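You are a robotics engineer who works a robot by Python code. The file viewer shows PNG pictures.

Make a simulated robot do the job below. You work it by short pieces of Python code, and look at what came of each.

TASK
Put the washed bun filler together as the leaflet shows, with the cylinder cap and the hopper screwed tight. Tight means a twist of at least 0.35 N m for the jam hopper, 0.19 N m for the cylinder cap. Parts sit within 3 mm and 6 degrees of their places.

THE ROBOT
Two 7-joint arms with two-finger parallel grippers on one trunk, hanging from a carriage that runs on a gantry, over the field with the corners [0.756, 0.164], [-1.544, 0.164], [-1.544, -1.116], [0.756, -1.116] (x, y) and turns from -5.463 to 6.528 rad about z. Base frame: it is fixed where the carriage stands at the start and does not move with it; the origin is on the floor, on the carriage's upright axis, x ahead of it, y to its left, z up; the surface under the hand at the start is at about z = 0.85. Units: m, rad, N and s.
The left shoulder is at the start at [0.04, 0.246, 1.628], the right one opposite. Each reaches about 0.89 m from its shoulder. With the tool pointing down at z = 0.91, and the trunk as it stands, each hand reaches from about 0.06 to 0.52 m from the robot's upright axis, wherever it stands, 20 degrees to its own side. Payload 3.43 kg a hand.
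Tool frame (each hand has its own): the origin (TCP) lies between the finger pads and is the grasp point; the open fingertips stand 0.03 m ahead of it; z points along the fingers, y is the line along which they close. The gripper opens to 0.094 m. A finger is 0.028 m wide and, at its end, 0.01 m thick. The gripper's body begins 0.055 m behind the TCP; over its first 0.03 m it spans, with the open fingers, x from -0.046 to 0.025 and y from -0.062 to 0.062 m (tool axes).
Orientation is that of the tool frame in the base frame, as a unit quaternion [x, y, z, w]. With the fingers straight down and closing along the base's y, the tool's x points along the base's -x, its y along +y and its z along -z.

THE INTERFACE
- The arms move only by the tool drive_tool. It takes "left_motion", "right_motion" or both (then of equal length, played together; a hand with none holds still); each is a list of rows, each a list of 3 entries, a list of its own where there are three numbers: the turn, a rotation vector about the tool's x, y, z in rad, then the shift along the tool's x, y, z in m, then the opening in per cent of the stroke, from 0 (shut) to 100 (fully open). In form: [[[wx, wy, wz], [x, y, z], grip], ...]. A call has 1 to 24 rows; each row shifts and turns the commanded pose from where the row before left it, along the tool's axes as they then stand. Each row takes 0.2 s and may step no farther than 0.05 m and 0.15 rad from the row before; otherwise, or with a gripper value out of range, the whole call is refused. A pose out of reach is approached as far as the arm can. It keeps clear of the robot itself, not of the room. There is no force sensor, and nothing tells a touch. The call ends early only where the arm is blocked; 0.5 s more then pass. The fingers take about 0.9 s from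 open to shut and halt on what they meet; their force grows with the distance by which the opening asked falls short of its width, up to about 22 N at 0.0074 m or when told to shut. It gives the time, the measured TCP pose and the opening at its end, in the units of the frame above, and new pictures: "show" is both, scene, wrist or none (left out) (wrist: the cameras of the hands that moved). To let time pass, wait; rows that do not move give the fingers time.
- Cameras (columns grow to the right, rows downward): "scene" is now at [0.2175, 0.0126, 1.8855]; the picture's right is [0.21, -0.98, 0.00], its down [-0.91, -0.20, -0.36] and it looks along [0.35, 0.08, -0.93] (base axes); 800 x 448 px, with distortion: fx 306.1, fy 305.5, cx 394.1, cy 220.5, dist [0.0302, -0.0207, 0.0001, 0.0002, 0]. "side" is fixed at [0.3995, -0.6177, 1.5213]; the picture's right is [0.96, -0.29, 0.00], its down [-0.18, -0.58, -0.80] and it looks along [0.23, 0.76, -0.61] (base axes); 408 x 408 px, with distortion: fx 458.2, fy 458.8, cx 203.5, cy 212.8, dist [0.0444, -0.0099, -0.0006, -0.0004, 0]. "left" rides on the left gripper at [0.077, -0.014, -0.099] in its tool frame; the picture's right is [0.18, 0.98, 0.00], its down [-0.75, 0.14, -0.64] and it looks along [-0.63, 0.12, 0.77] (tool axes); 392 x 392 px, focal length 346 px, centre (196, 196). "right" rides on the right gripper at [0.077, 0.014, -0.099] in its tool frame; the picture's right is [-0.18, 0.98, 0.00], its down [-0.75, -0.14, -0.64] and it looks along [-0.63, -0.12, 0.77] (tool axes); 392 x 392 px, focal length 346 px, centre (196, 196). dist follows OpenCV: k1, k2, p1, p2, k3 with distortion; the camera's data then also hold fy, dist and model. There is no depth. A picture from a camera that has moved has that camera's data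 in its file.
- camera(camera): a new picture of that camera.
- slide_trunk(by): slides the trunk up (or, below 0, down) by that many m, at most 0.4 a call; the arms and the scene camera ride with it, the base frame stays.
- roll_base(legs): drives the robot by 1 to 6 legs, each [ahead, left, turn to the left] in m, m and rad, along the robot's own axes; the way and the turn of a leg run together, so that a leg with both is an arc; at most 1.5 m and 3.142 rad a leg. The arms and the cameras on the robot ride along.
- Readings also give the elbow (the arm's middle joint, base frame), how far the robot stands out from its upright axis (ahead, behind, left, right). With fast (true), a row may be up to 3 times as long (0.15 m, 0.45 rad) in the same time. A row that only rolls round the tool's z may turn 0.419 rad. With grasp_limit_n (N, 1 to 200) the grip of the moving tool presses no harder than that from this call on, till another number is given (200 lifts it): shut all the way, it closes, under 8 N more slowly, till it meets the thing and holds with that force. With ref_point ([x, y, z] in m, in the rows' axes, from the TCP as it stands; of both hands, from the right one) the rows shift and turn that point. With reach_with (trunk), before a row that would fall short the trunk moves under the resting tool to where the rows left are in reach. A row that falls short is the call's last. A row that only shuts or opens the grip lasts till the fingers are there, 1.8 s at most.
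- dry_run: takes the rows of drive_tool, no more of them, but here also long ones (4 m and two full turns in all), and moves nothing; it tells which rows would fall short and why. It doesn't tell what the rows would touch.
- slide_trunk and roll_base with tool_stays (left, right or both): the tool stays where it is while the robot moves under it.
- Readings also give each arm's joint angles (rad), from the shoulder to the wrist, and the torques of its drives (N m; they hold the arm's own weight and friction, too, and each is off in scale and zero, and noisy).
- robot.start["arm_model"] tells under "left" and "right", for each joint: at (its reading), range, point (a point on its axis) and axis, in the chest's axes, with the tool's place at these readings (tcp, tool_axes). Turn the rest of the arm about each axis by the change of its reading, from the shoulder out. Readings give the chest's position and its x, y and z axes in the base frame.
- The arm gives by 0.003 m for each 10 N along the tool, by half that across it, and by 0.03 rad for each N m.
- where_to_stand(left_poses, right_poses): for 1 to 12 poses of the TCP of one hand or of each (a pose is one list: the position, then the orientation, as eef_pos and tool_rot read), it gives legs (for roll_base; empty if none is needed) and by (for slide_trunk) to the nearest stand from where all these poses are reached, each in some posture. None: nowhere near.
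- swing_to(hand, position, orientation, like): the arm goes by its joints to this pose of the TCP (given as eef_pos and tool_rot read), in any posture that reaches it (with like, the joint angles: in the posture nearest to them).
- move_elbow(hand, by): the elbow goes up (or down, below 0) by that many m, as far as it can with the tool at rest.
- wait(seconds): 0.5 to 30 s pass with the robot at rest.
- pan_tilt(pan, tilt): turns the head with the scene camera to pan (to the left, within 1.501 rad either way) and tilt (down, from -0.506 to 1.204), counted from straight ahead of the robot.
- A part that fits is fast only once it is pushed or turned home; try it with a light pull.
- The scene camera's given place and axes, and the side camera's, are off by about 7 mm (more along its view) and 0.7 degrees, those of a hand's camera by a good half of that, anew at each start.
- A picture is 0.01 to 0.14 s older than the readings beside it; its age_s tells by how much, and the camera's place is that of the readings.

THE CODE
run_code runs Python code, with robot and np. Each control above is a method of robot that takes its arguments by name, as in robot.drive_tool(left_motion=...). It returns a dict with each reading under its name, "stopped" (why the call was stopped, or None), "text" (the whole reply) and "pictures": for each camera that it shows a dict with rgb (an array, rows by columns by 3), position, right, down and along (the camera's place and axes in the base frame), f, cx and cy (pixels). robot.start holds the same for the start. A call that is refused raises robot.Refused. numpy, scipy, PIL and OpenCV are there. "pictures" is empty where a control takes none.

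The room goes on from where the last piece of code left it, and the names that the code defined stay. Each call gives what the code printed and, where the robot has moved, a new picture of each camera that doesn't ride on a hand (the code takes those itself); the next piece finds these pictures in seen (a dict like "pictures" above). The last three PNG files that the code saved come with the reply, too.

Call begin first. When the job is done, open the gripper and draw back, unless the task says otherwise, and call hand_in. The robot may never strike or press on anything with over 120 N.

Request:
begin()

```text
The code runs in /workdir/runs/start0.
clock: 0.0
left_eef_pos: [0.4495, 0.3727, 1.1341]
left_tool_rot: [0.0, 1.0, 0.0, 0.0]
left_gripper_width: 0.094
left_joint angles: [0.103, 0.038, 0.284, 1.632, 0.051, -1.742, -0.335]
left_joint torques: [10.85, 3.12, -0.27, 9.58, -0.06, -0.05, 0.29]
left_elbow: [0.1038, 0.2684, 1.2937]
right_eef_pos: [0.6222, -0.129, 1.2072]
right_tool_rot: [0.001, 1.0, 0.001, 0.001]
right_gripper_width: 0.0938
right_joint angles: [0.649, -0.12, -0.159, 1.052, 0.01, -1.71, 0.188]
right_joint torques: [20.3, -2.8, -0.24, 8.82, -0.13, 0.23, 0.21]
right_elbow: [0.269, -0.1996, 1.3789]
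trunk travel left (down, up): [-0.781, 0.0]
robot x, y, heading: [0.0029, 0.003, -0.004]
stands out: [0.669, 0.094, 0.436, 0.31]
chest position: [0.0002, -0.0003, 1.6278]
chest axes: [[1.0, 0.0, 0.0], [0.0, 1.0, 0.0], [0.0, 0.0, 1.0]]
head pan, tilt: [0.215, 1.201]
at 0 s; pictures: scene, side
```

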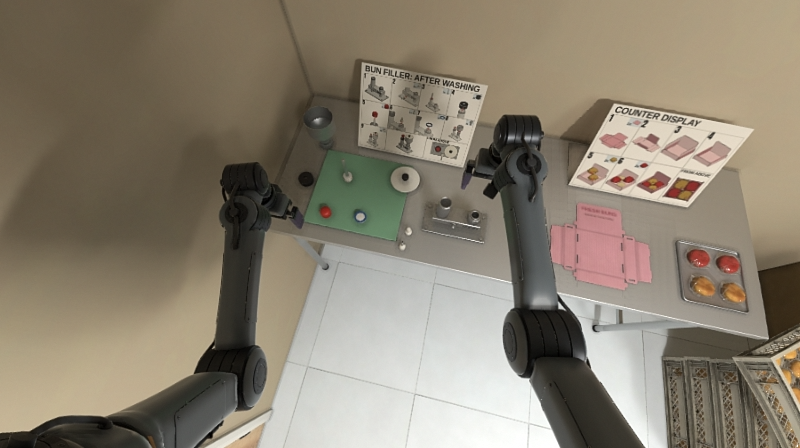

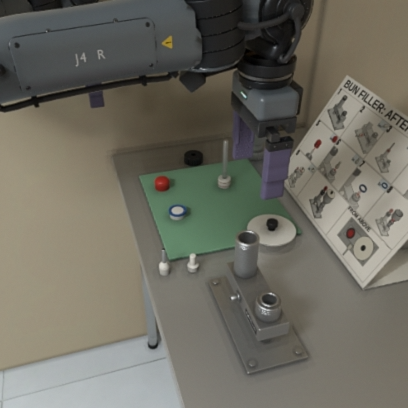

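```python
from PIL import Image
import cv2, json
print(robot.start.keys())
print(robot.start['arm_model'])
def save(p,name,scale=1,crop=None):
    a=p['rgb'] if isinstance(p,dict) else p
    im=Image.fromarray(np.asarray(a).astype(np.uint8))
    if crop: im=im.crop(crop)
    if scale!=1: im=im.resize((int(im.width*scale),int(im.height*scale)),Image.LANCZOS)
    im.save(name+'.png')
p=robot.start['pictures']['scene']
print({k:v for k,v in p.items() if k!='rgb'})
save(p,'a',4,(280,50,520,260))
r=robot.camera(camera='left'); save(r['pictures']['left'],'l',2)
r=robot.camera(camera='right'); save(r['pictures']['right'],'r',2)
print(r['text'])
print({k:v for k,v in r['pictures']['right'].items() if k!='rgb'})
```

```text
dict_keys(['stopped', 'text', 'clock', 'left_eef_pos', 'left_tool_rot', 'left_gripper_width', 'left_joint angles', 'left_joint torques', 'left_elbow', 'right_eef_pos', 'right_tool_rot', 'right_gripper_width', 'right_joint angles', 'right_joint torques', 'right_elbow', 'trunk travel left (down, up)', 'robot x, y, heading', 'stands out', 'chest position', 'chest axes', 'head pan, tilt', 'pictures', 'arm_model'])
{'left': {'at': [0.10228, 0.03892, 0.28362, 1.63188, 0.05061, -1.74114, -0.3358], 'range': [[-1.15192, 2.96706], [-0.40143, 2.56563], [-2.56563, 2.56563], [0.03491, 2.51327], [-1.46608, 1.46608], [-2.00713, 2.00713], [-3.00197, 3.00197]], 'point': [[0.04, 0.1732, 0.0], [0.04, 0.2462, 0.0], [0.0504, 0.2501, -0.101], [0.1044, 0.2681, -0.3333], [0.3771, 0.3482, -0.3162], [0.4499, 0.3736, -0.303], [0.4499, 0.3736, -0.358]], 'axis': [[0.0, -1.0, 0.0], [0.9948, 0.0, 0.1022], [-0.1021, -0.0389, 0.994], [0.2822, -0.9593, -0.0086], [-0.1601, -0.0559, 0.9855], [0.3297, -0.9441, 0.0], [-0.0001, 0.0, 1.0]], 'slides': [False, False, False, False, False, False, False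], 'tcp': [0.4499, 0.3736, -0.493], 'tool_axes': [[-1.0, -0.0001, -0.0001], [-0.0001, 1.0, 0.0], [0.0001, 0.0, -1.0]]}, 'right': {'at': [0.64891, -0.1199, -0.15882, 1.05191, 0.01012, -1.71025, 0.18867], 'range': [[-1.15192, 2.96706], [-0.40143, 2.56563], [-2.56563, 2.56563], [0.03491, 2.51327], [-1.46608, 1.46608], [-2.00713, 2.00713], [-3.00197, 3.00197]], 'point': [[0.04, -0.1732, 0.0], [0.04, -0.2462, 0.0], [0.101, -0.234, -0.0804], [0.2675, -0.2007, -0.2489], [0.5466, -0.1446, -0.2405], [0.6226, -0.13, -0.2296], [0.6226, -0.13, -0.2846]], 'axis': [[0.0, -1.0, 0.0], [-0.7968, 0.0, -0.6043], [0.6, 0.1196, -0.791], [0.1973, -0.9803, 0.0014], [0.1365, 0.0261, -0.9903], [0.1874, -0.9823, 0.0], [0.0, 0.0, -1.0]], 'slides': [False, False, False, False, False, False, False], 'tcp': [0.6226, -0.13, -0.4196], 'tool_axes': [[-1.0, 0.0001, 0.0], [0.0001, 1.0, 0.0], [0.0, 0.0, -1.0]]}}
{'position': array([0.2175, 0.0126, 1.8855]), 'right': array([ 0.2136, -0.9769,  0.    ]), 'down': array([-0.9105, -0.1991, -0.3624]), 'along': array([ 0.354 ,  0.0774, -0.932 ]), 'f': 306.1, 'cx': 394.1, 'cy': 220.5, 'fy': 305.5, 'dist': array([ 0.0302, -0.0207,  0.0001,  0.0002,  0.    ]), 'model': 'radial', 'age_s': 0.031}
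taken
{'position': array([ 0.5443, -0.1161,  1.3083]), 'right': array([0.1836, 0.983 , 0.0011]), 'down': array([ 0.7542, -0.1416,  0.6412]), 'along': array([ 0.6304, -0.1168, -0.7674]), 'f': 346.4, 'cx': 196.0, 'cy': 196.0, 'age_s': 0.02}
at 0 s; pictures: a.png, l.png, r.png
```

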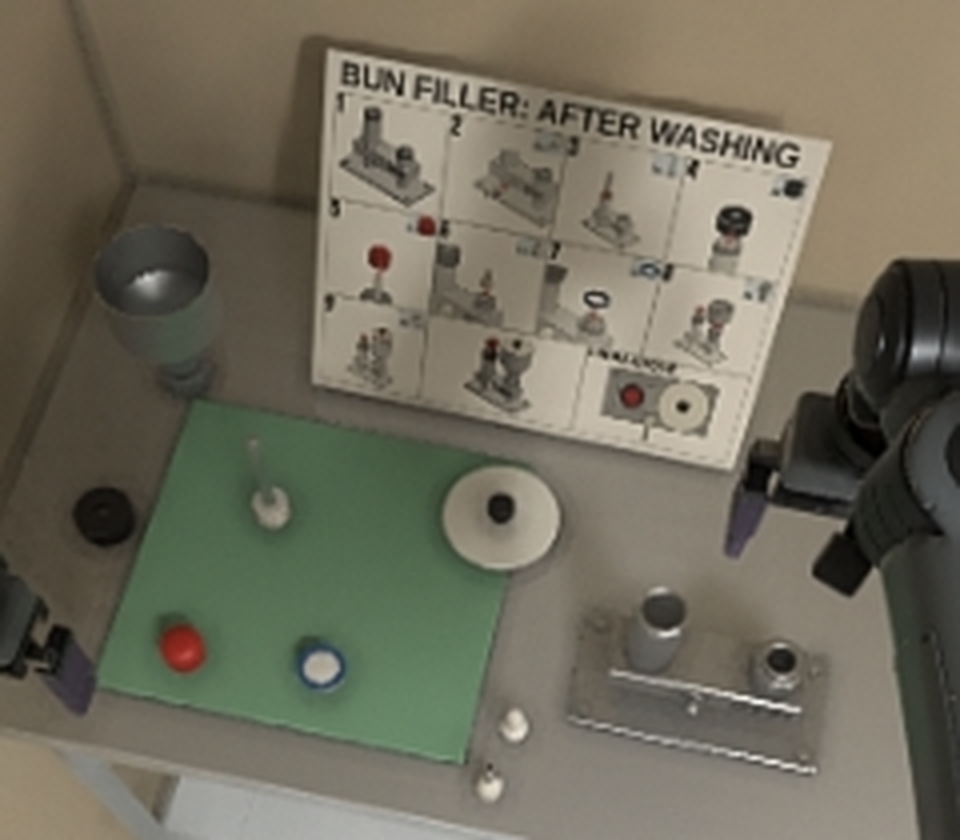

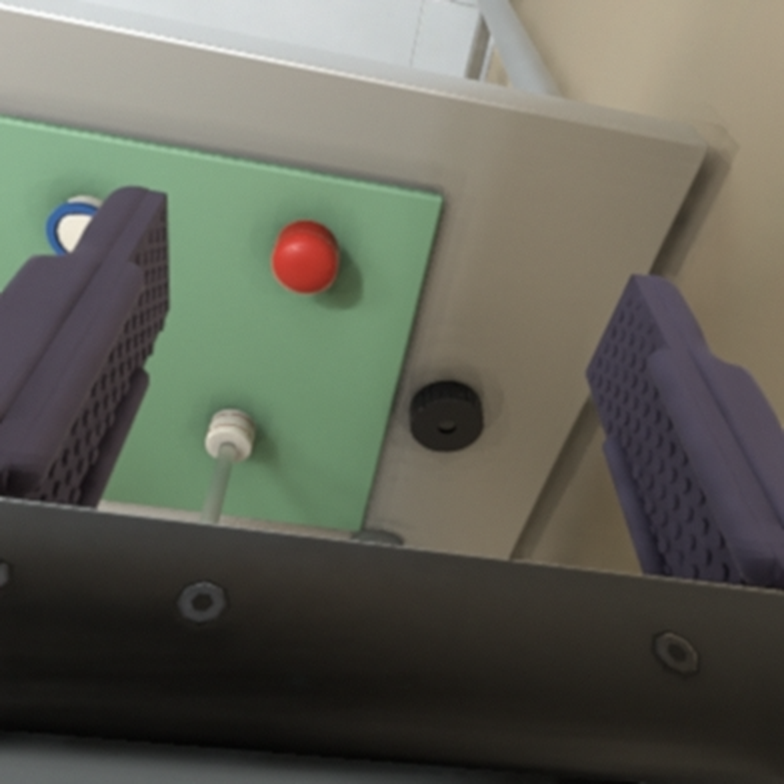

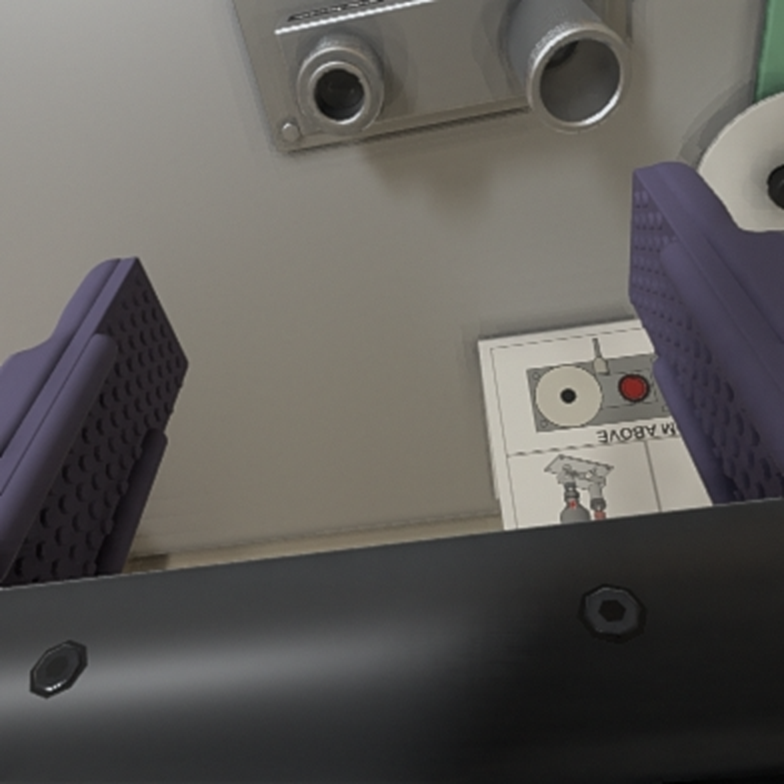

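```python
from scipy.spatial.transform import Rotation as Rot, Slerp
np.set_printoptions(precision=4,suppress=True,linewidth=150)
def ray(p,u,v):
    fx=p['f']; fy=p.get('fy',fx)
    if 'dist' in p:
        K=np.array([[fx,0,p['cx']],[0,fy,p['cy']],[0,0,1.]])
        x,y=cv2.undistortPoints(np.array([[[u,v]]],float),K,np.array(p['dist'],float))[0,0]
    else: x,y=(u-p['cx'])/fx,(v-p['cy'])/fy
    d=np.array(p['right'])*x+np.array(p['down'])*y+np.array(p['along'])
    return np.array(p['position']),d/np.linalg.norm(d)
def onz(p,u,v,z):
    o,d=ray(p,u,v); return o+d*(z-o[2])/d[2]
def proj(p,X):
    X=np.atleast_2d(X)-np.array(p['position'])
    c=np.stack([X@p['right'],X@p['down'],X@p['along']],1)
    x=c[:,0]/c[:,2];y=c[:,1]/c[:,2]
    if 'dist' in p:
        k1,k2,p1,p2,k3=p['dist'];r2=x*x+y*y;f=1+k1*r2+k2*r2**2+k3*r2**3
        x,y=x*f+2*p1*x*y+p2*(r2+2*x*x),y*f+p1*(r2+2*y*y)+2*p2*x*y
    return np.stack([p['f']*x+p['cx'],p.get('fy',p['f'])*y+p['cy']],1).squeeze()
def tri(obs):
    A=np.zeros((3,3));b=np.zeros(3);R=[]
    for p,u,v in obs:
        o,d=ray(p,u,v);M=np.eye(3)-np.outer(d,d);A+=M;b+=M@o;R.append((o,M))
    X=np.linalg.solve(A,b)
    return X,[round(float(np.linalg.norm(M@(X-o))),4) for o,M in R]
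S0=robot.start['pictures']['scene'];D0=robot.start['pictures']['side']
for n,(a,b) in dict(red=((325.5,212),(162,184)),cap=((306,179),(193,157)),ring=((360.3,216),(177,212)),cyltop=((445.7,202.5),(247,238)),socket=((475.3,215),(268,301)),lidknob=((405.3,177),(272,222)),rodtop=((343,160),(225,142)),leafTL=((362,62),(347,76)),leafBL=((358,145.5),(281,182)),leafBR=((463.5,167.5),(364,286)),n1=((408.5,231),(193,264)),n2=((402,246),(164,268))).items():
    print(n,tri([(S0,*a),(D0,*b)]))
print(onz(S0,319,144,0.85))
save(D0,'a',3,(100,100,408,408))
```

```text
red (array([0.5821, 0.3439, 0.8728]), [0.0004, 0.0004])
cap (array([0.6961, 0.4552, 0.8702]), [0.0002, 0.0002])
ring (array([0.5911, 0.2177, 0.8742]), [0.0016, 0.0016])
cyltop (array([ 0.6475, -0.0603,  1.0052]), [0.0011, 0.0011])
socket (array([ 0.646 , -0.1654,  0.9581]), [0.0007, 0.0007])
lidknob (array([0.7713, 0.0912, 0.8966]), [0.0016, 0.0016])
rodtop (array([0.7352, 0.3034, 0.9903]), [0.0008, 0.0008])
leafTL (array([1.0379, 0.3025, 1.1185]), [0.0028, 0.0028])
leafBL (array([0.9026, 0.3122, 0.8377]), [0.0006, 0.0006])
leafBR (array([ 0.8732, -0.115 ,  0.8721]), [0.0025, 0.0025])
n1 (array([0.5761, 0.0391, 0.8723]), [0.0016, 0.0016])
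n2 (array([0.5185, 0.0504, 0.8674]), [0.001, 0.001])
[0.8685 0.463  0.85  ]
at 0 s; pictures: a.png
```

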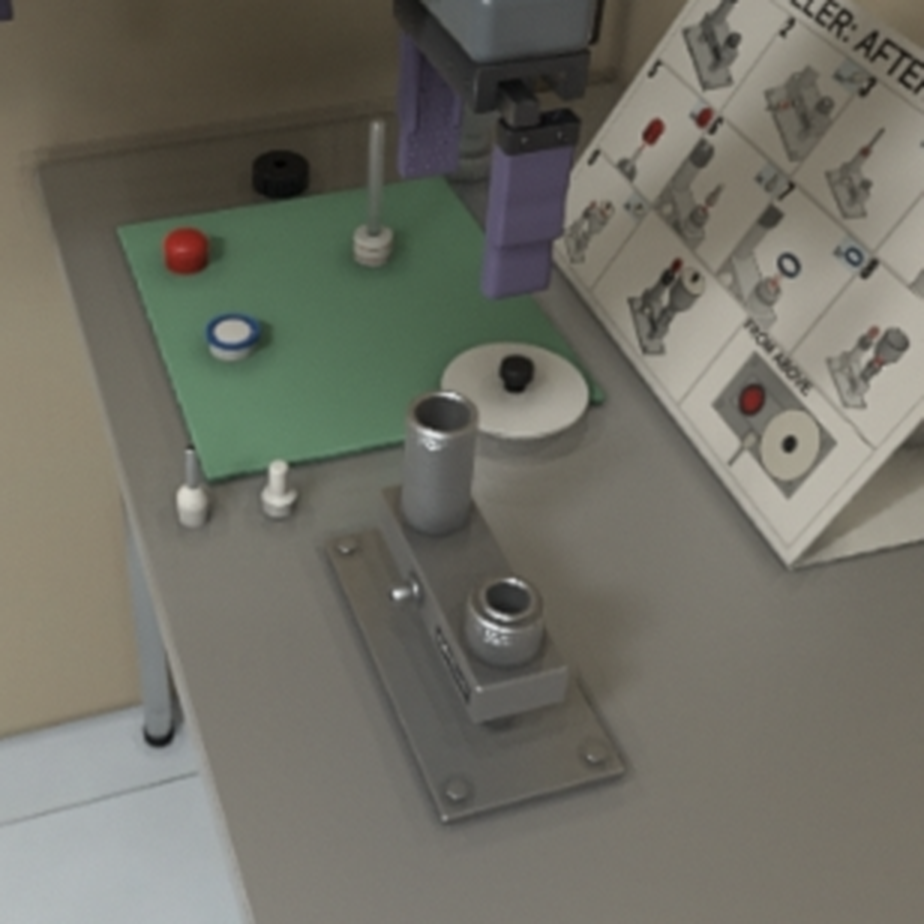

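```python
L0=robot.camera(camera='left')['pictures']['left']
print('table corner',onz(L0,352,70,0.85),onz(L0,256,277,0.85),onz(L0,0,15,0.85))
print(onz(S0,313,96,0.85),onz(S0,275,228,.85),onz(S0,740,170,.85),onz(S0,768,338,.85))
ST=dict(robot.start)
GR={'left':100.,'right':100.}
def upd(r):
    global ST
    for k,v in r.items():
        if k not in('pictures',): ST[k]=v
    return r
def pose(h):
    return np.array(ST[h+'_eef_pos'],float),Rot.from_quat(ST[h+'_tool_rot']).as_matrix()
def Rz(a): return Rot.from_euler('z',a,degrees=True).as_matrix()
def Ry(a): return Rot.from_euler('y',a,degrees=True).as_matrix()
def Rx(a): return Rot.from_euler('x',a,degrees=True).as_matrix()
DOWN=np.diag([-1.,1,-1])
def ori(yaw=0,tilt=0,roll=0):
    # fingers down, tilted forward by tilt, yawed (ccw from above)
    return Rz(yaw)@Ry(-tilt)@DOWN@Rz(roll)
def quat(R): return Rot.from_matrix(R).as_quat().tolist()
def mkrows(p0,R0,p1,R1,g,step=0.03,astep=0.12,n=None):
    rv=Rot.from_matrix(R0.T@R1).as_rotvec()
    if n is None: n=max(1,int(np.ceil(np.linalg.norm(p1-p0)/step-1e-9)),int(np.ceil(np.linalg.norm(rv)/astep-1e-9)))
    rows=[];R=R0
    for i in range(n):
        rows.append([(rv/n).tolist(),(R.T@(p1-p0)/n).tolist(),float(g)])
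        R=R@Rot.from_rotvec(rv/n).as_matrix()
    return rows
print(robot.where_to_stand(right_poses=[[0.85,0.2,1.1]+quat(ori(0,30)),[0.85,0.0,1.1]+quat(ori(0,30)),[0.65,-0.16,0.95]+quat(ori(0,0))],left_poses=[[0.87,0.46,0.95]+quat(ori(0,0)),[0.65,-0.06,1.05]+quat(ori(0,0))])['text'])
p,R=pose('right')
print(robot.dry_run(right_motion=mkrows(p,R,np.array([0.8,0,1.2]),ori(0,30),100))['text'])
```

```text
table corner [0.4793 0.5543 0.85  ] [0.858  0.5593 0.85  ] [0.4932 0.18   0.85  ]
[1.0968 0.5606 0.85  ] [0.4915 0.5092 0.85  ] [ 1.1007 -1.1603  0.85  ] [ 0.4727 -1.1465  0.85  ]
legs: [[0.525, 0.0, 0.0]]
by: -0.1
right hand would fall short: row 5, 6, 7, 8 (row 5: the arm is stretched; short by 0.007 m and 0.017 rad; no clear posture reaches the last pose from here; with reach_with the robot looks for a place from which the rows are in reach)
at 0 s; pictures: scene, side
```

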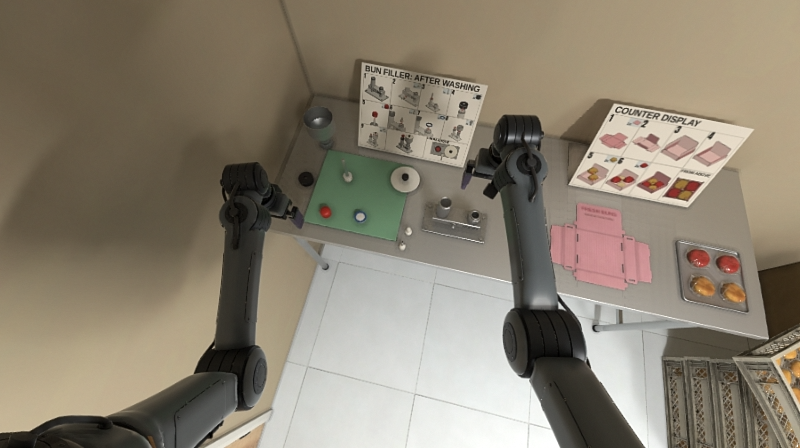

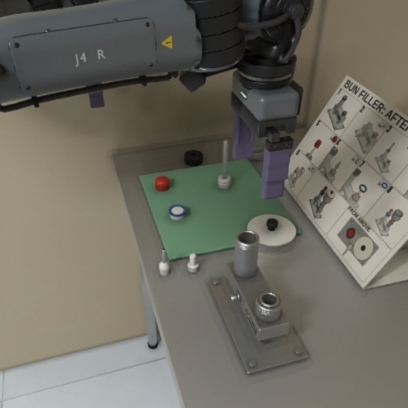

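```python
def drive(h,rows,**kw):
    r=None
    for i in range(0,len(rows),24):
        r=upd(robot.drive_tool(**{h+'_motion':rows[i:i+24]},**kw))
        if r['stopped']:
            print('STOPPED',h,r['stopped']);break
    GR[h]=rows[-1][2]
    return r
def go(h,p1=None,R1=None,g=None,step=0.03,astep=0.12,n=None,quiet=False,**kw):
    p0,R0=pose(h)
    p1=p0 if p1 is None else np.array(p1,float); R1=R0 if R1 is None else R1
    g=GR[h] if g is None else g
    r=drive(h,mkrows(p0,R0,p1,R1,g,step,astep,n),**kw)
    p,R=pose(h)
    if not quiet: print(h,'at',p,'err mm',np.round((p-p1)*1000,1),'rot err deg',np.round(np.degrees(Rot.from_matrix(R@R1.T).as_rotvec()),2),'w',ST[h+'_gripper_width'],'t',ST['clock'])
    return r
def cam(h): 
    return robot.camera(camera=h)['pictures'][h]
r=go('left',[0.42,0.33,1.2],ori())
print(r['text'])
r=go('right',[0.45,-0.15,1.22],ori())
r=upd(robot.roll_base(legs=[[0.3,0,0]]));print(r['text'])
```

```text
left at [0.4421 0.3628 1.1509] err mm [ 22.1  32.8 -49.1] rot err deg [ 0.11 -0.11  0.  ] w 0.094 t 1.4
clock: 1.4
left_eef_pos: [0.4421, 0.3628, 1.1509]
left_tool_rot: [0.0, 1.0, 0.001, 0.001]
left_gripper_width: 0.094
left_joint angles: [0.087, 0.15, 0.056, 1.672, 0.632, -1.813, -0.688]
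left_joint torques: [11.0, 3.84, 1.04, 9.11, -0.03, -0.16, 0.21]
left_elbow: [0.1007, 0.2996, 1.2978]
left hand out of reach, approached as far as the arm can: row 1 (row 1: the arm would meet the robot's body; short by 0.007 m and 0.0 rad)
right_eef_pos: [0.6223, -0.1289, 1.2072]
right_tool_rot: [0.001, 1.0, 0.001, 0.001]
right_gripper_width: 0.0938
right_joint angles: [0.649, -0.12, -0.159, 1.052, 0.01, -1.71, 0.188]
right_joint torques: [20.47, -2.57, -0.13, 9.24, -0.15, 0.14, 0.22]
right_elbow: [0.269, -0.1996, 1.3789]
left joints allow a turn about the tool's z of: [3.491, 0.0]
trunk travel left (down, up): [-0.781, 0.0]
robot x, y, heading: [0.0029, 0.003, -0.004]
stands out: [0.669, 0.094, 0.425, 0.31]
chest position: [0.0003, -0.0002, 1.6274]
chest axes: [[1.0, 0.0, 0.0001], [0.0, 1.0, 0.0001], [-0.0001, -0.0001, 1.0]]
head pan, tilt: [0.215, 1.201]
right at [ 0.4503 -0.1512  1.2217] err mm [ 0.3 -1.2  1.7] rot err deg [-0.11 -0.34 -0.11] w 0.0938 t 6.4
clock: 8.7
left_eef_pos: [0.7425, 0.364, 1.1519]
left_tool_rot: [0.0, 1.0, 0.0, 0.0]
left_gripper_width: 0.094
left_joint angles: [0.087, 0.148, 0.058, 1.672, 0.63, -1.815, -0.688]
left_joint torques: [10.99, 3.39, 1.03, 9.21, -0.05, -0.01, 0.24]
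left_elbow: [0.3996, 0.2965, 1.2956]
right_eef_pos: [0.7509, -0.1506, 1.2204]
right_tool_rot: [0.0, 1.0, -0.002, -0.001]
right_gripper_width: 0.0938
right_joint angles: [1.408, 0.55, -1.792, 1.714, -1.292, -0.18, 2.728]
right_joint torques: [18.93, 1.39, 8.66, 0.82, -0.13, 0.26, 0.19]
right_elbow: [0.6386, -0.3995, 1.5725]
trunk travel left (down, up): [-0.781, 0.0]
robot x, y, heading: [0.2963, 0.0015, -0.001]
stands out: [0.524, 0.094, 0.425, 0.471]
chest position: [0.2993, 0.001, 1.6286]
chest axes: [[1.0, 0.0016, 0.0001], [-0.0016, 1.0, 0.0], [-0.0001, 0.0, 1.0]]
head pan, tilt: [0.215, 1.201]
at 9 s; pictures: scene, side
```

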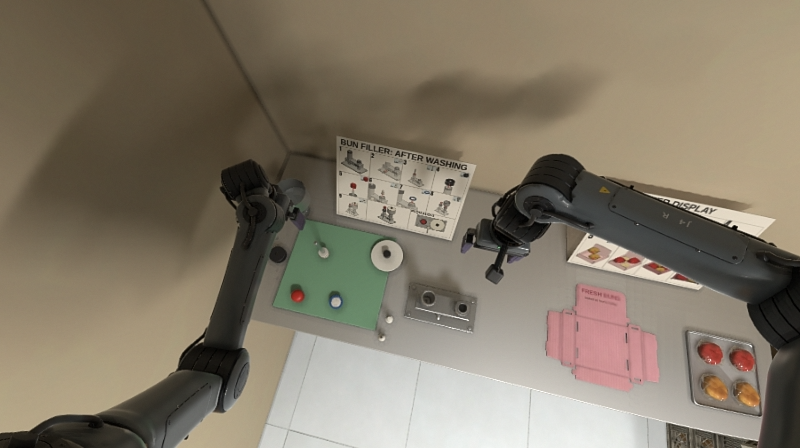

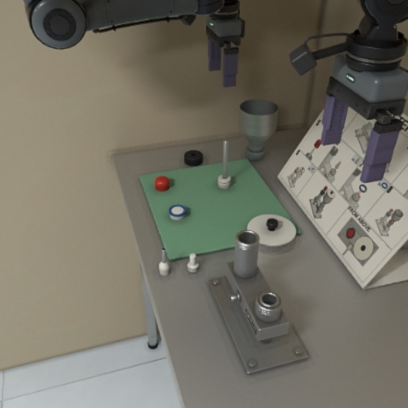

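```python
CAMP={'left':np.array([0.077,-0.014,-0.099]),'right':np.array([0.077,0.014,-0.099])}
def dry(h,p1,R1,g=None):
    p0,R0=pose(h)
    rows=mkrows(p0,R0,np.array(p1,float),R1,GR[h] if g is None else g,step=0.05,astep=0.15)
    if len(rows)>24: rows=mkrows(p0,R0,np.array(p1,float),R1,GR[h] if g is None else g,n=24)
    return robot.dry_run(**{h+'_motion':rows})['text']
def look_pose(h,X,dist,R,pix=(196,140)):
    # TCP so that X appears at pix
    s=1 if h=='right' else -1
    right=np.array([-0.18*s,0.98,0]);down=np.array([-0.75,-0.14*s,-0.64]);al=np.array([-0.63,-0.12*s,0.77])
    d=al+right*(pix[0]-196)/346+down*(pix[1]-196)/346;d/=np.linalg.norm(d)
    return np.array(X)-R@(d*dist+CAMP[h])
R=ori(10,25)
t=look_pose('right',[0.98,0.0,1.02],0.29,R);print(t)
print(dry('right',t,R))
go('right',t,R)
p=cam('right');save(p['rgb'][::-1,::-1],'r',2.5)
print(ST['right_joint angles'])
```

```text
[ 0.8541 -0.0082  1.1275]
every row is in reach
right at [ 0.8562 -0.0081  1.1291] err mm [2.1 0.1 1.6] rot err deg [-0.26  0.06  0.16] w 0.0938 t 10.6
[1.255, 0.15, -1.941, 1.246, -0.794, -0.511, 2.41]
at 11 s; pictures: scene, side, r.png
```

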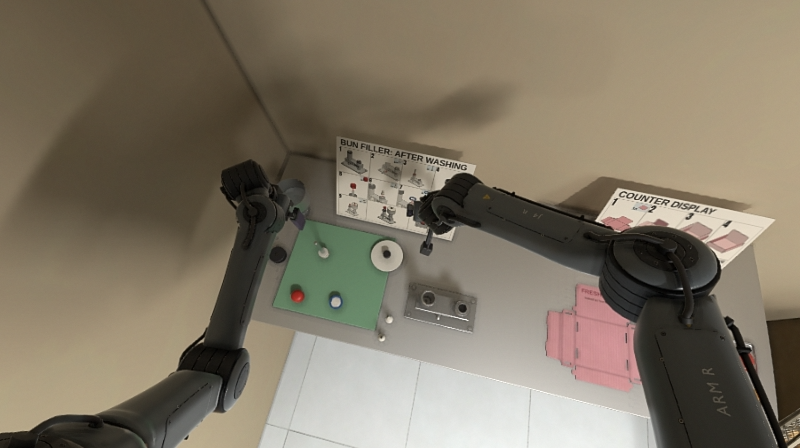

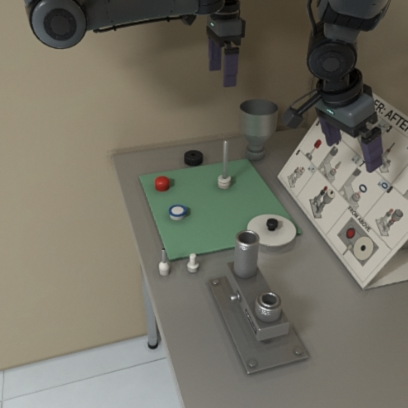

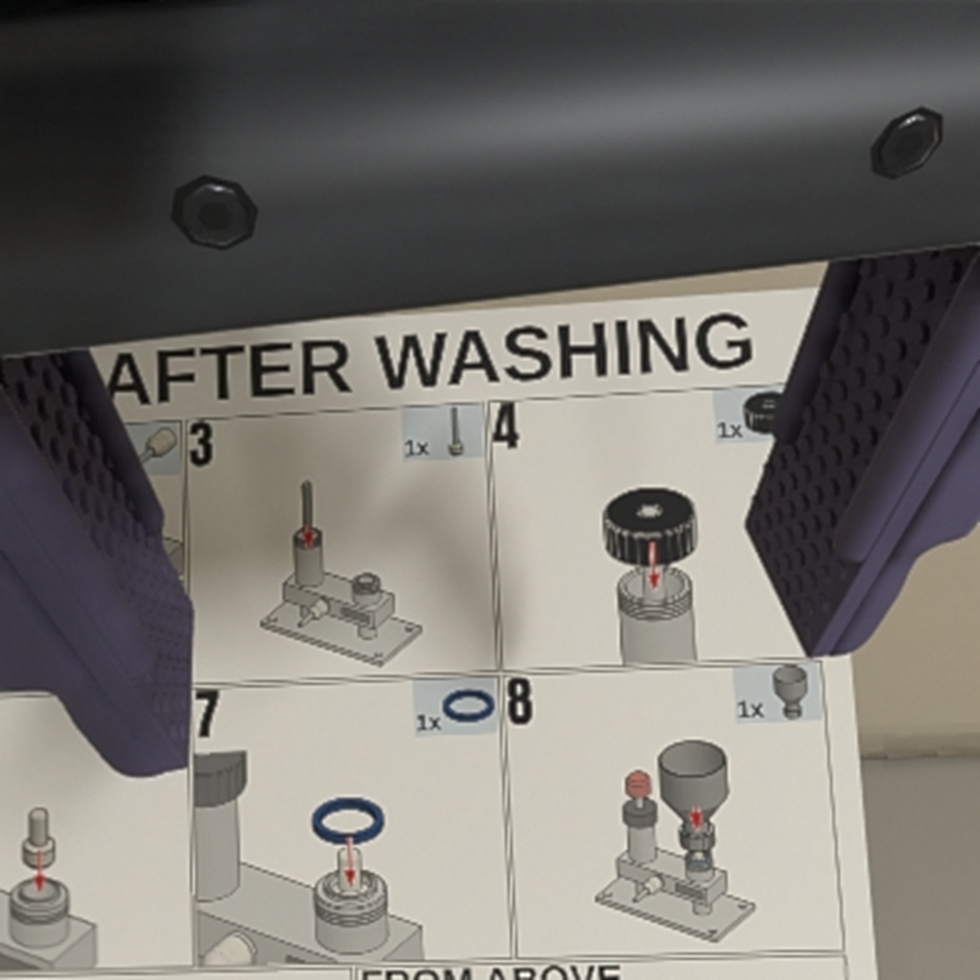

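```python
R=ori(15,25)
t=look_pose('right',[0.985,0.2,1.02],0.29,R);print(t)
print(dry('right',t,R))
go('right',t,R)
p=cam('right');save(p['rgb'][::-1,::-1],'r',2.5)
R=ori(15,20)
t=look_pose('right',[0.935,0.19,0.92],0.29,R);print(t)
print(dry('right',t,R))
```

```text
[0.8603 0.1809 1.1275]
every row is in reach
right at [0.859  0.1807 1.1281] err mm [-1.3 -0.2  0.6] rot err deg [ 0.12  0.22 -0.26] w 0.0938 t 12.8
[0.8198 0.1734 1.038 ]
right hand would fall short: row 1, 2 (row 1: the arm would meet the robot's body; short by 0.044 m and 0.035 rad; the last pose is in reach with the trunk moved by -0.15 m; with reach_with the robot looks for a place from which the rows are in reach)
at 13 s; pictures: scene, side, r.png
```

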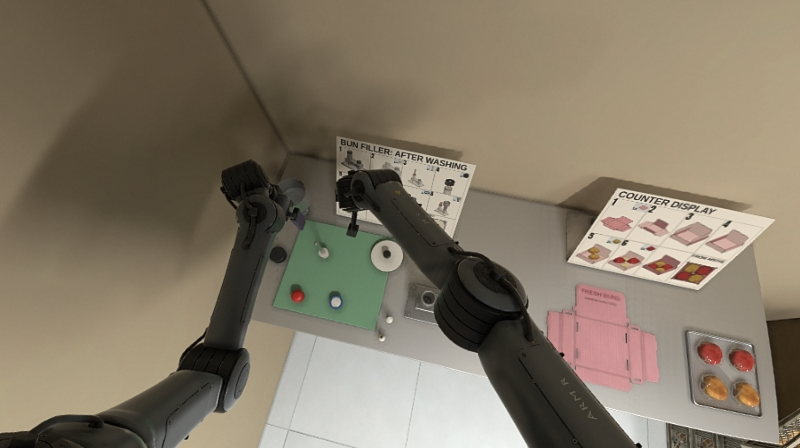

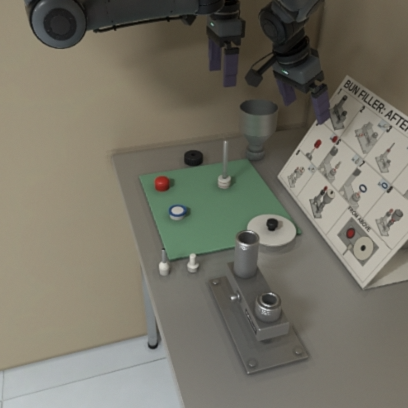

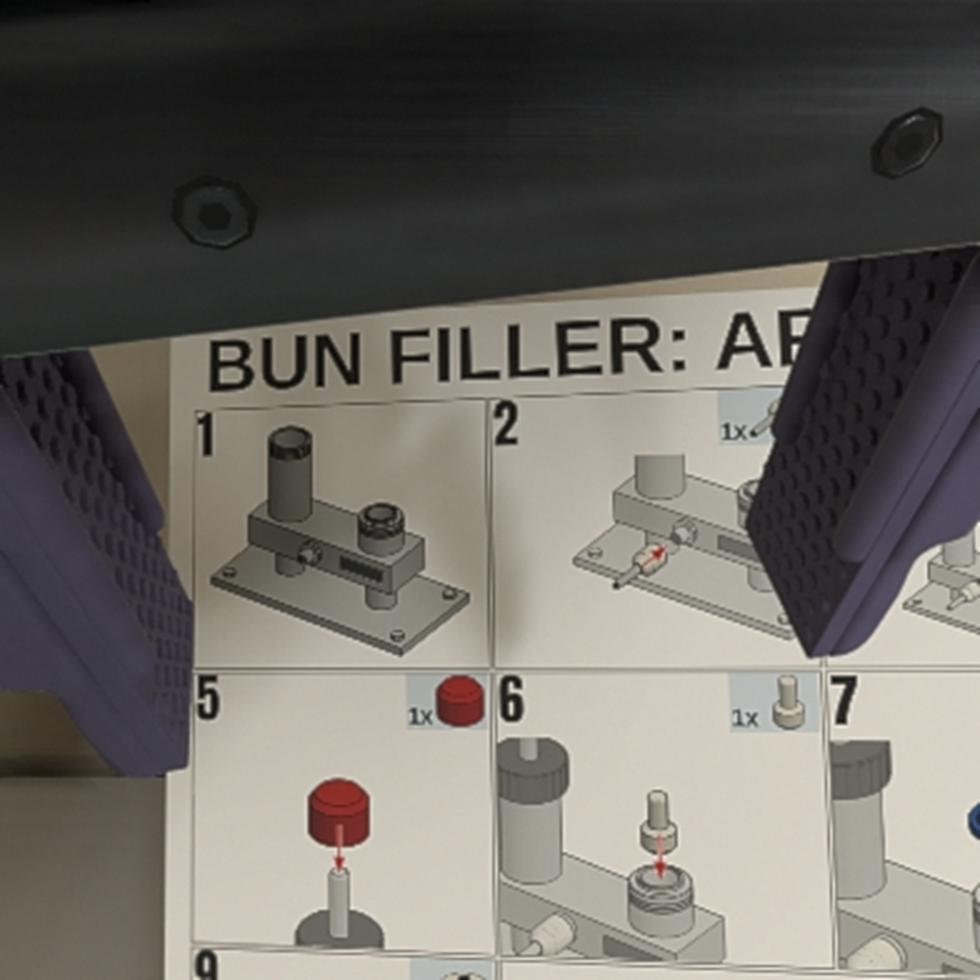

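```python
R=ori(12,25)
t=look_pose('right',[0.99,0.14,1.03],0.27,R);print(t)
go('right',t,R)
p=cam('right');save(p['rgb'][::-1,::-1],'r0',2.5)
R=ori(22,8)
t=look_pose('right',[0.925,0.18,0.90],0.31,R);print(t)
d=dry('right',t,R);print(d)
if 'every' in d:
    go('right',t,R)
    p=cam('right');save(p['rgb'][::-1,::-1],'r1',2.5)
```

```text
[0.8808 0.1289 1.1262]
right at [0.8822 0.1303 1.1274] err mm [1.4 1.4 1.2] rot err deg [ 0.19 -0.31  0.03] w 0.0938 t 13.7
[0.8256 0.1568 1.0551]
right hand would fall short: row 2, 3 (row 2: the arm would meet the robot's body; short by 0.028 m and 0.105 rad; the last pose is in reach with the trunk moved by -0.15 m; with reach_with the robot looks for a place from which the rows are in reach)
at 14 s; pictures: scene, side, r0.png
```

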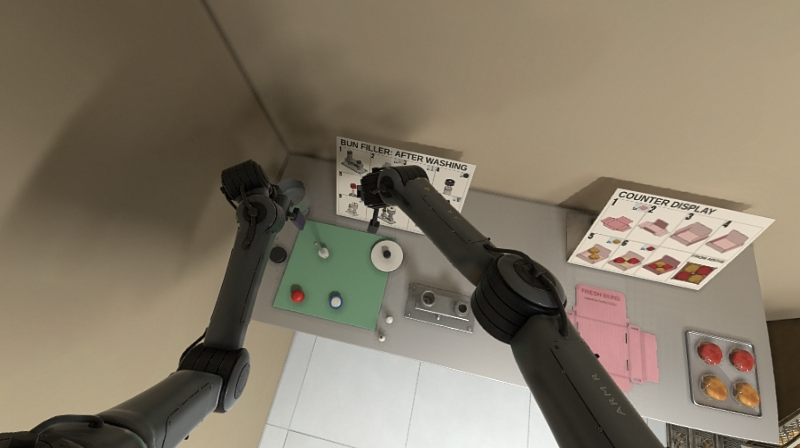

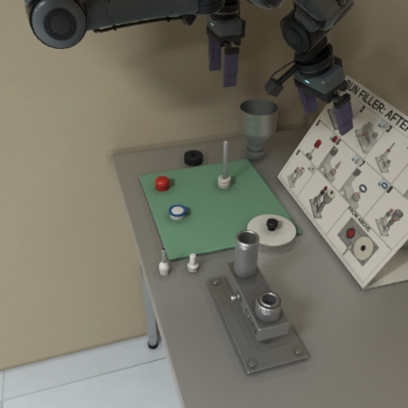

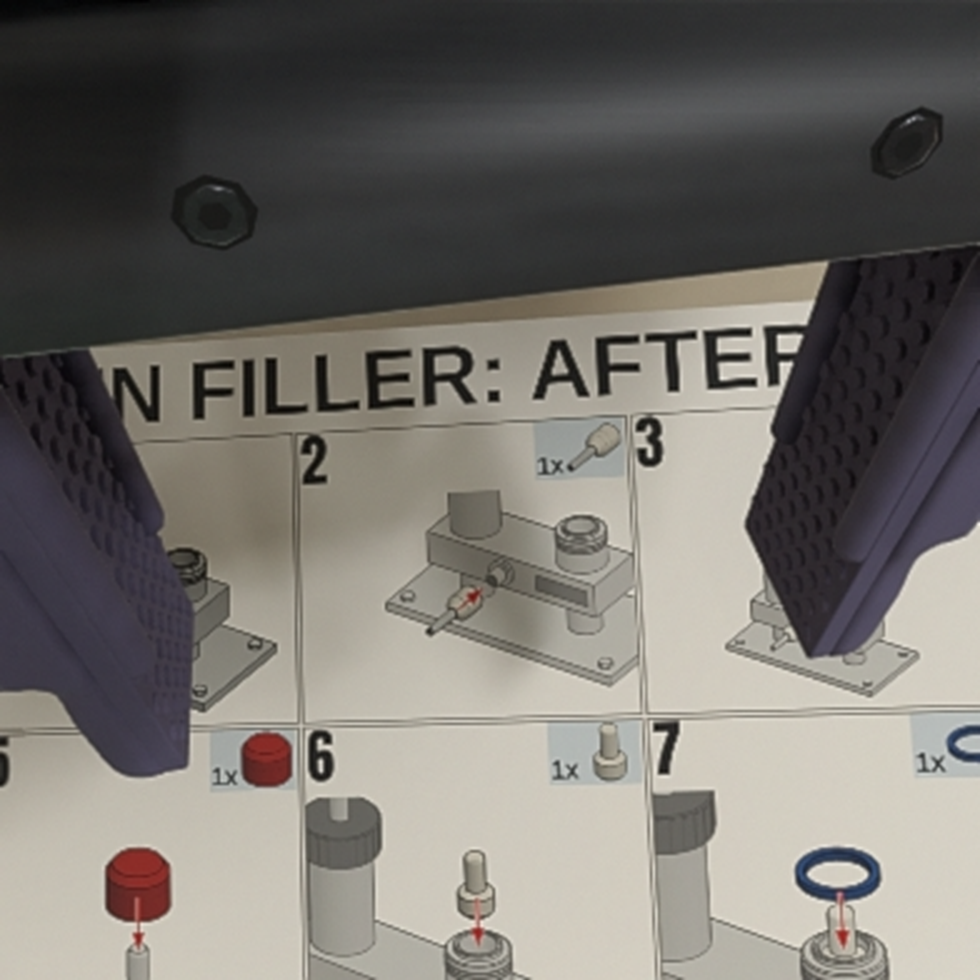

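```python
for i,(X,R) in enumerate([([0.925,0.18,0.90],ori(30,12)),([0.925,0.02,0.90],ori(10,12))]):
  for dist in (0.30,0.33,0.36):
    t=look_pose('right',X,dist,R,(196,110));print(t)
    d=dry('right',t,R);print(d)
    if 'every' in d:
        go('right',t,R)
        p=cam('right');save(p['rgb'][::-1,::-1],'r%d'%i,2.5);break
```

```text
[0.845  0.1462 1.0563]
right hand would fall short: row 2, 3 (row 2: the arm would meet the robot's body; short by 0.018 m and 0.087 rad; the last pose is in reach with the trunk moved by -0.15 m; with reach_with the robot looks for a place from which the rows are in reach)
[0.828  0.1392 1.08  ]
every row is in reach
right at [0.8267 0.1394 1.0782] err mm [-1.3  0.2 -1.8] rot err deg [ 0.13 -0.1   0.09] w 0.0938 t 15.8
[0.8382 0.0156 1.0563]
every row is in reach
right at [0.8398 0.0135 1.0572] err mm [ 1.6 -2.1  0.9] rot err deg [ 0.1   0.14 -0.07] w 0.0938 t 17.3
at 17 s; pictures: scene, side, r0.png, r1.png
```

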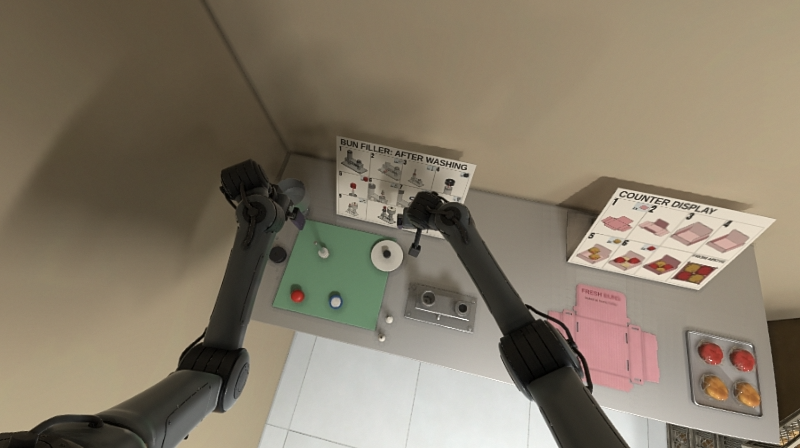

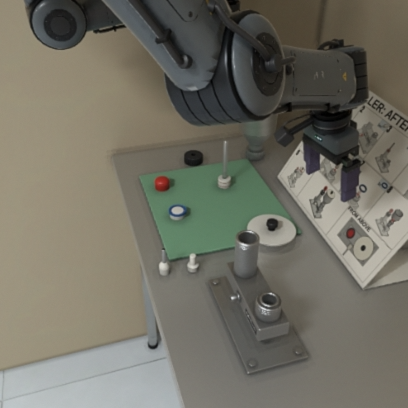

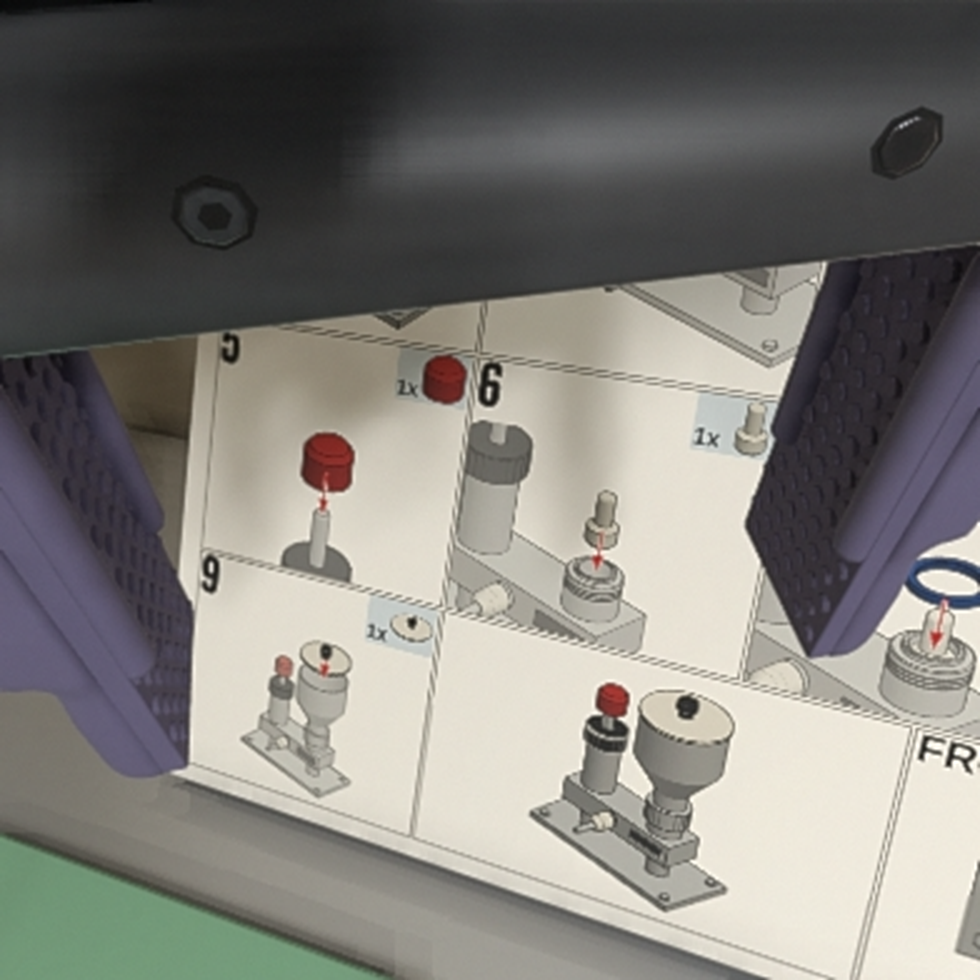

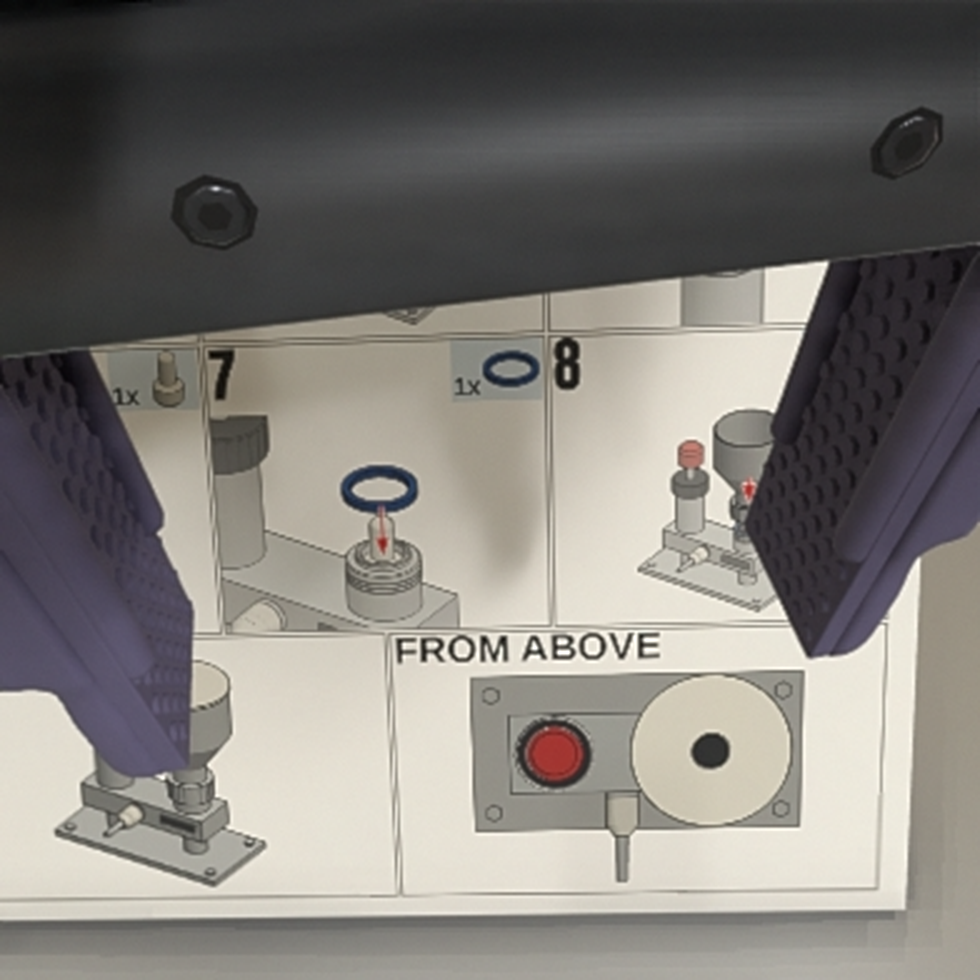

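```python
AM=robot.start['arm_model']
def fk(h,q,full=False):
    m=AM[h];R=np.eye(3);t=np.zeros(3);pts=[];axs=[]
    for i in range(7):
        a=np.array(m['axis'][i]);a=a/np.linalg.norm(a);p=np.array(m['point'][i])
        pts.append(R@p+t);axs.append(R@a)
        Ri=Rot.from_rotvec(a*(q[i]-m['at'][i])).as_matrix()
        t=R@(p-Ri@p)+t;R=R@Ri
    P=R@np.array(m['tcp'])+t;Rt=R@np.array(m['tool_axes']).T
    return (P,Rt,np.array(pts),np.array(axs)) if full else (P,Rt)
def fkb(h,q=None):
    q=ST[h+'_joint angles'] if q is None else q
    C=np.array(ST['chest axes']).T;c=np.array(ST['chest position'])
    P,Rt,pts,axs=fk(h,q,True)
    return C@P+c,C@Rt,pts@C.T+c,axs@C.T
for h in('left','right'):
    P,Rt,pts,_=fkb(h);print(h,P,pose(h)[0],Rot.from_matrix(Rt@pose(h)[1].T).as_rotvec())
r=go('right',[0.72,-0.1,1.12],ori(10,0));print(r['text'])
for k in range(2):
    r=drive('right',[[[0,0,0],[0,0,0],100]]*2);print(r['right_eef_pos'],r['right_tool_rot'],r['right_joint torques'])
for k in range(4):
    r=drive('right',[[[0,0,0],[0.001,0,0],100]]);print(r['right_eef_pos'],r['right_tool_rot'],r['right_joint torques'],r['clock'])
for k in range(4):
    r=drive('right',[[[0,0,0],[-0.001,0,0],100]]);print(r['right_eef_pos'],r['right_tool_rot'],r['right_joint torques'],r['clock'])
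p=cam('right');save(p,'r',2.5)
```

```text
left [0.7428 0.3642 1.1518] [0.7428 0.3637 1.1507] [ 0.0002 -0.0013  0.0008]
right [0.84   0.0145 1.0579] [0.8398 0.0135 1.0572] [ 0.0001  0.0006 -0.0027]
right at [ 0.7183 -0.1007  1.1208] err mm [-1.7 -0.7  0.8] rot err deg [-0.21 -0.25 -0.13] w 0.0938 t 19.0
clock: 19.0
left_eef_pos: [0.7426, 0.3635, 1.1505]
left_tool_rot: [0.0, 1.0, 0.0, 0.0]
left_gripper_width: 0.094
left_joint angles: [0.089, 0.148, 0.058, 1.67, 0.63, -1.813, -0.688]
left_joint torques: [10.48, 3.86, 0.64, 9.37, -0.07, -0.08, 0.32]
left_elbow: [0.4016, 0.2973, 1.2981]
right_eef_pos: [0.7183, -0.1007, 1.1208]
right_tool_rot: [-0.086, 0.996, -0.002, 0.002]
right_gripper_width: 0.0938
right_joint angles: [0.098, -0.19, -0.014, 1.559, -1.145, -1.782, 0.998]
right_joint torques: [11.91, -3.78, -2.1, 7.96, -0.07, 0.16, 0.25]
right_elbow: [0.4034, -0.1803, 1.3035]
right joints allow a turn about the tool's z of: [3.665, 0.0]
trunk travel left (down, up): [-0.781, 0.0]
robot x, y, heading: [0.2968, 0.0015, -0.001]
stands out: [0.497, 0.094, 0.425, 0.313]
chest position: [0.3, -0.0, 1.6287]
chest axes: [[1.0, 0.0016, -0.0001], [-0.0016, 1.0, 0.0], [0.0001, 0.0, 1.0]]
head pan, tilt: [0.215, 1.201]
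[0.7184, -0.1006, 1.1208] [-0.085, 0.996, -0.003, 0.001] [11.27, -4.34, -2.03, 8.02, -0.14, 0.24, 0.24]
[0.7184, -0.1006, 1.1208] [-0.085, 0.996, -0.003, 0.001] [11.1, -4.4, -1.88, 8.18, -0.17, 0.25, 0.21]
[0.719, -0.1005, 1.1202] [-0.085, 0.996, -0.003, 0.001] [10.87, -4.47, -2.02, 8.18, -0.22, 0.28, 0.21] 20.4
[0.717, -0.1002, 1.1212] [-0.085, 0.996, -0.003, 0.001] [10.84, -4.32, -1.84, 8.37, -0.24, 0.23, 0.21] 20.8
[0.7154, -0.0998, 1.1213] [-0.085, 0.996, -0.003, 0.001] [10.78, -4.13, -2.05, 8.3, -0.14, 0.25, 0.23] 21.4
[0.7139, -0.0998, 1.1214] [-0.086, 0.996, -0.003, 0.001] [11.63, -4.23, -2.03, 7.86, -0.08, 0.32, 0.19] 22.0
[0.7169, -0.0992, 1.121] [-0.085, 0.996, -0.003, 0.001] [10.69, -4.05, -1.93, 8.02, -0.18, 0.23, 0.19] 22.7
[0.717, -0.0991, 1.1213] [-0.086, 0.996, -0.003, 0.001] [10.79, -4.05, -1.81, 8.18, -0.16, 0.27, 0.21] 23.4
[0.717, -0.0991, 1.1213] [-0.085, 0.996, -0.003, 0.001] [10.85, -4.18, -2.01, 7.92, -0.16, 0.26, 0.21] 23.7
[0.7181, -0.098, 1.1199] [-0.086, 0.996, -0.003, 0.001] [11.32, -3.87, -2.1, 7.96, -0.09, 0.33, 0.24] 24.2
at 24 s; pictures: scene, side, r.png
```

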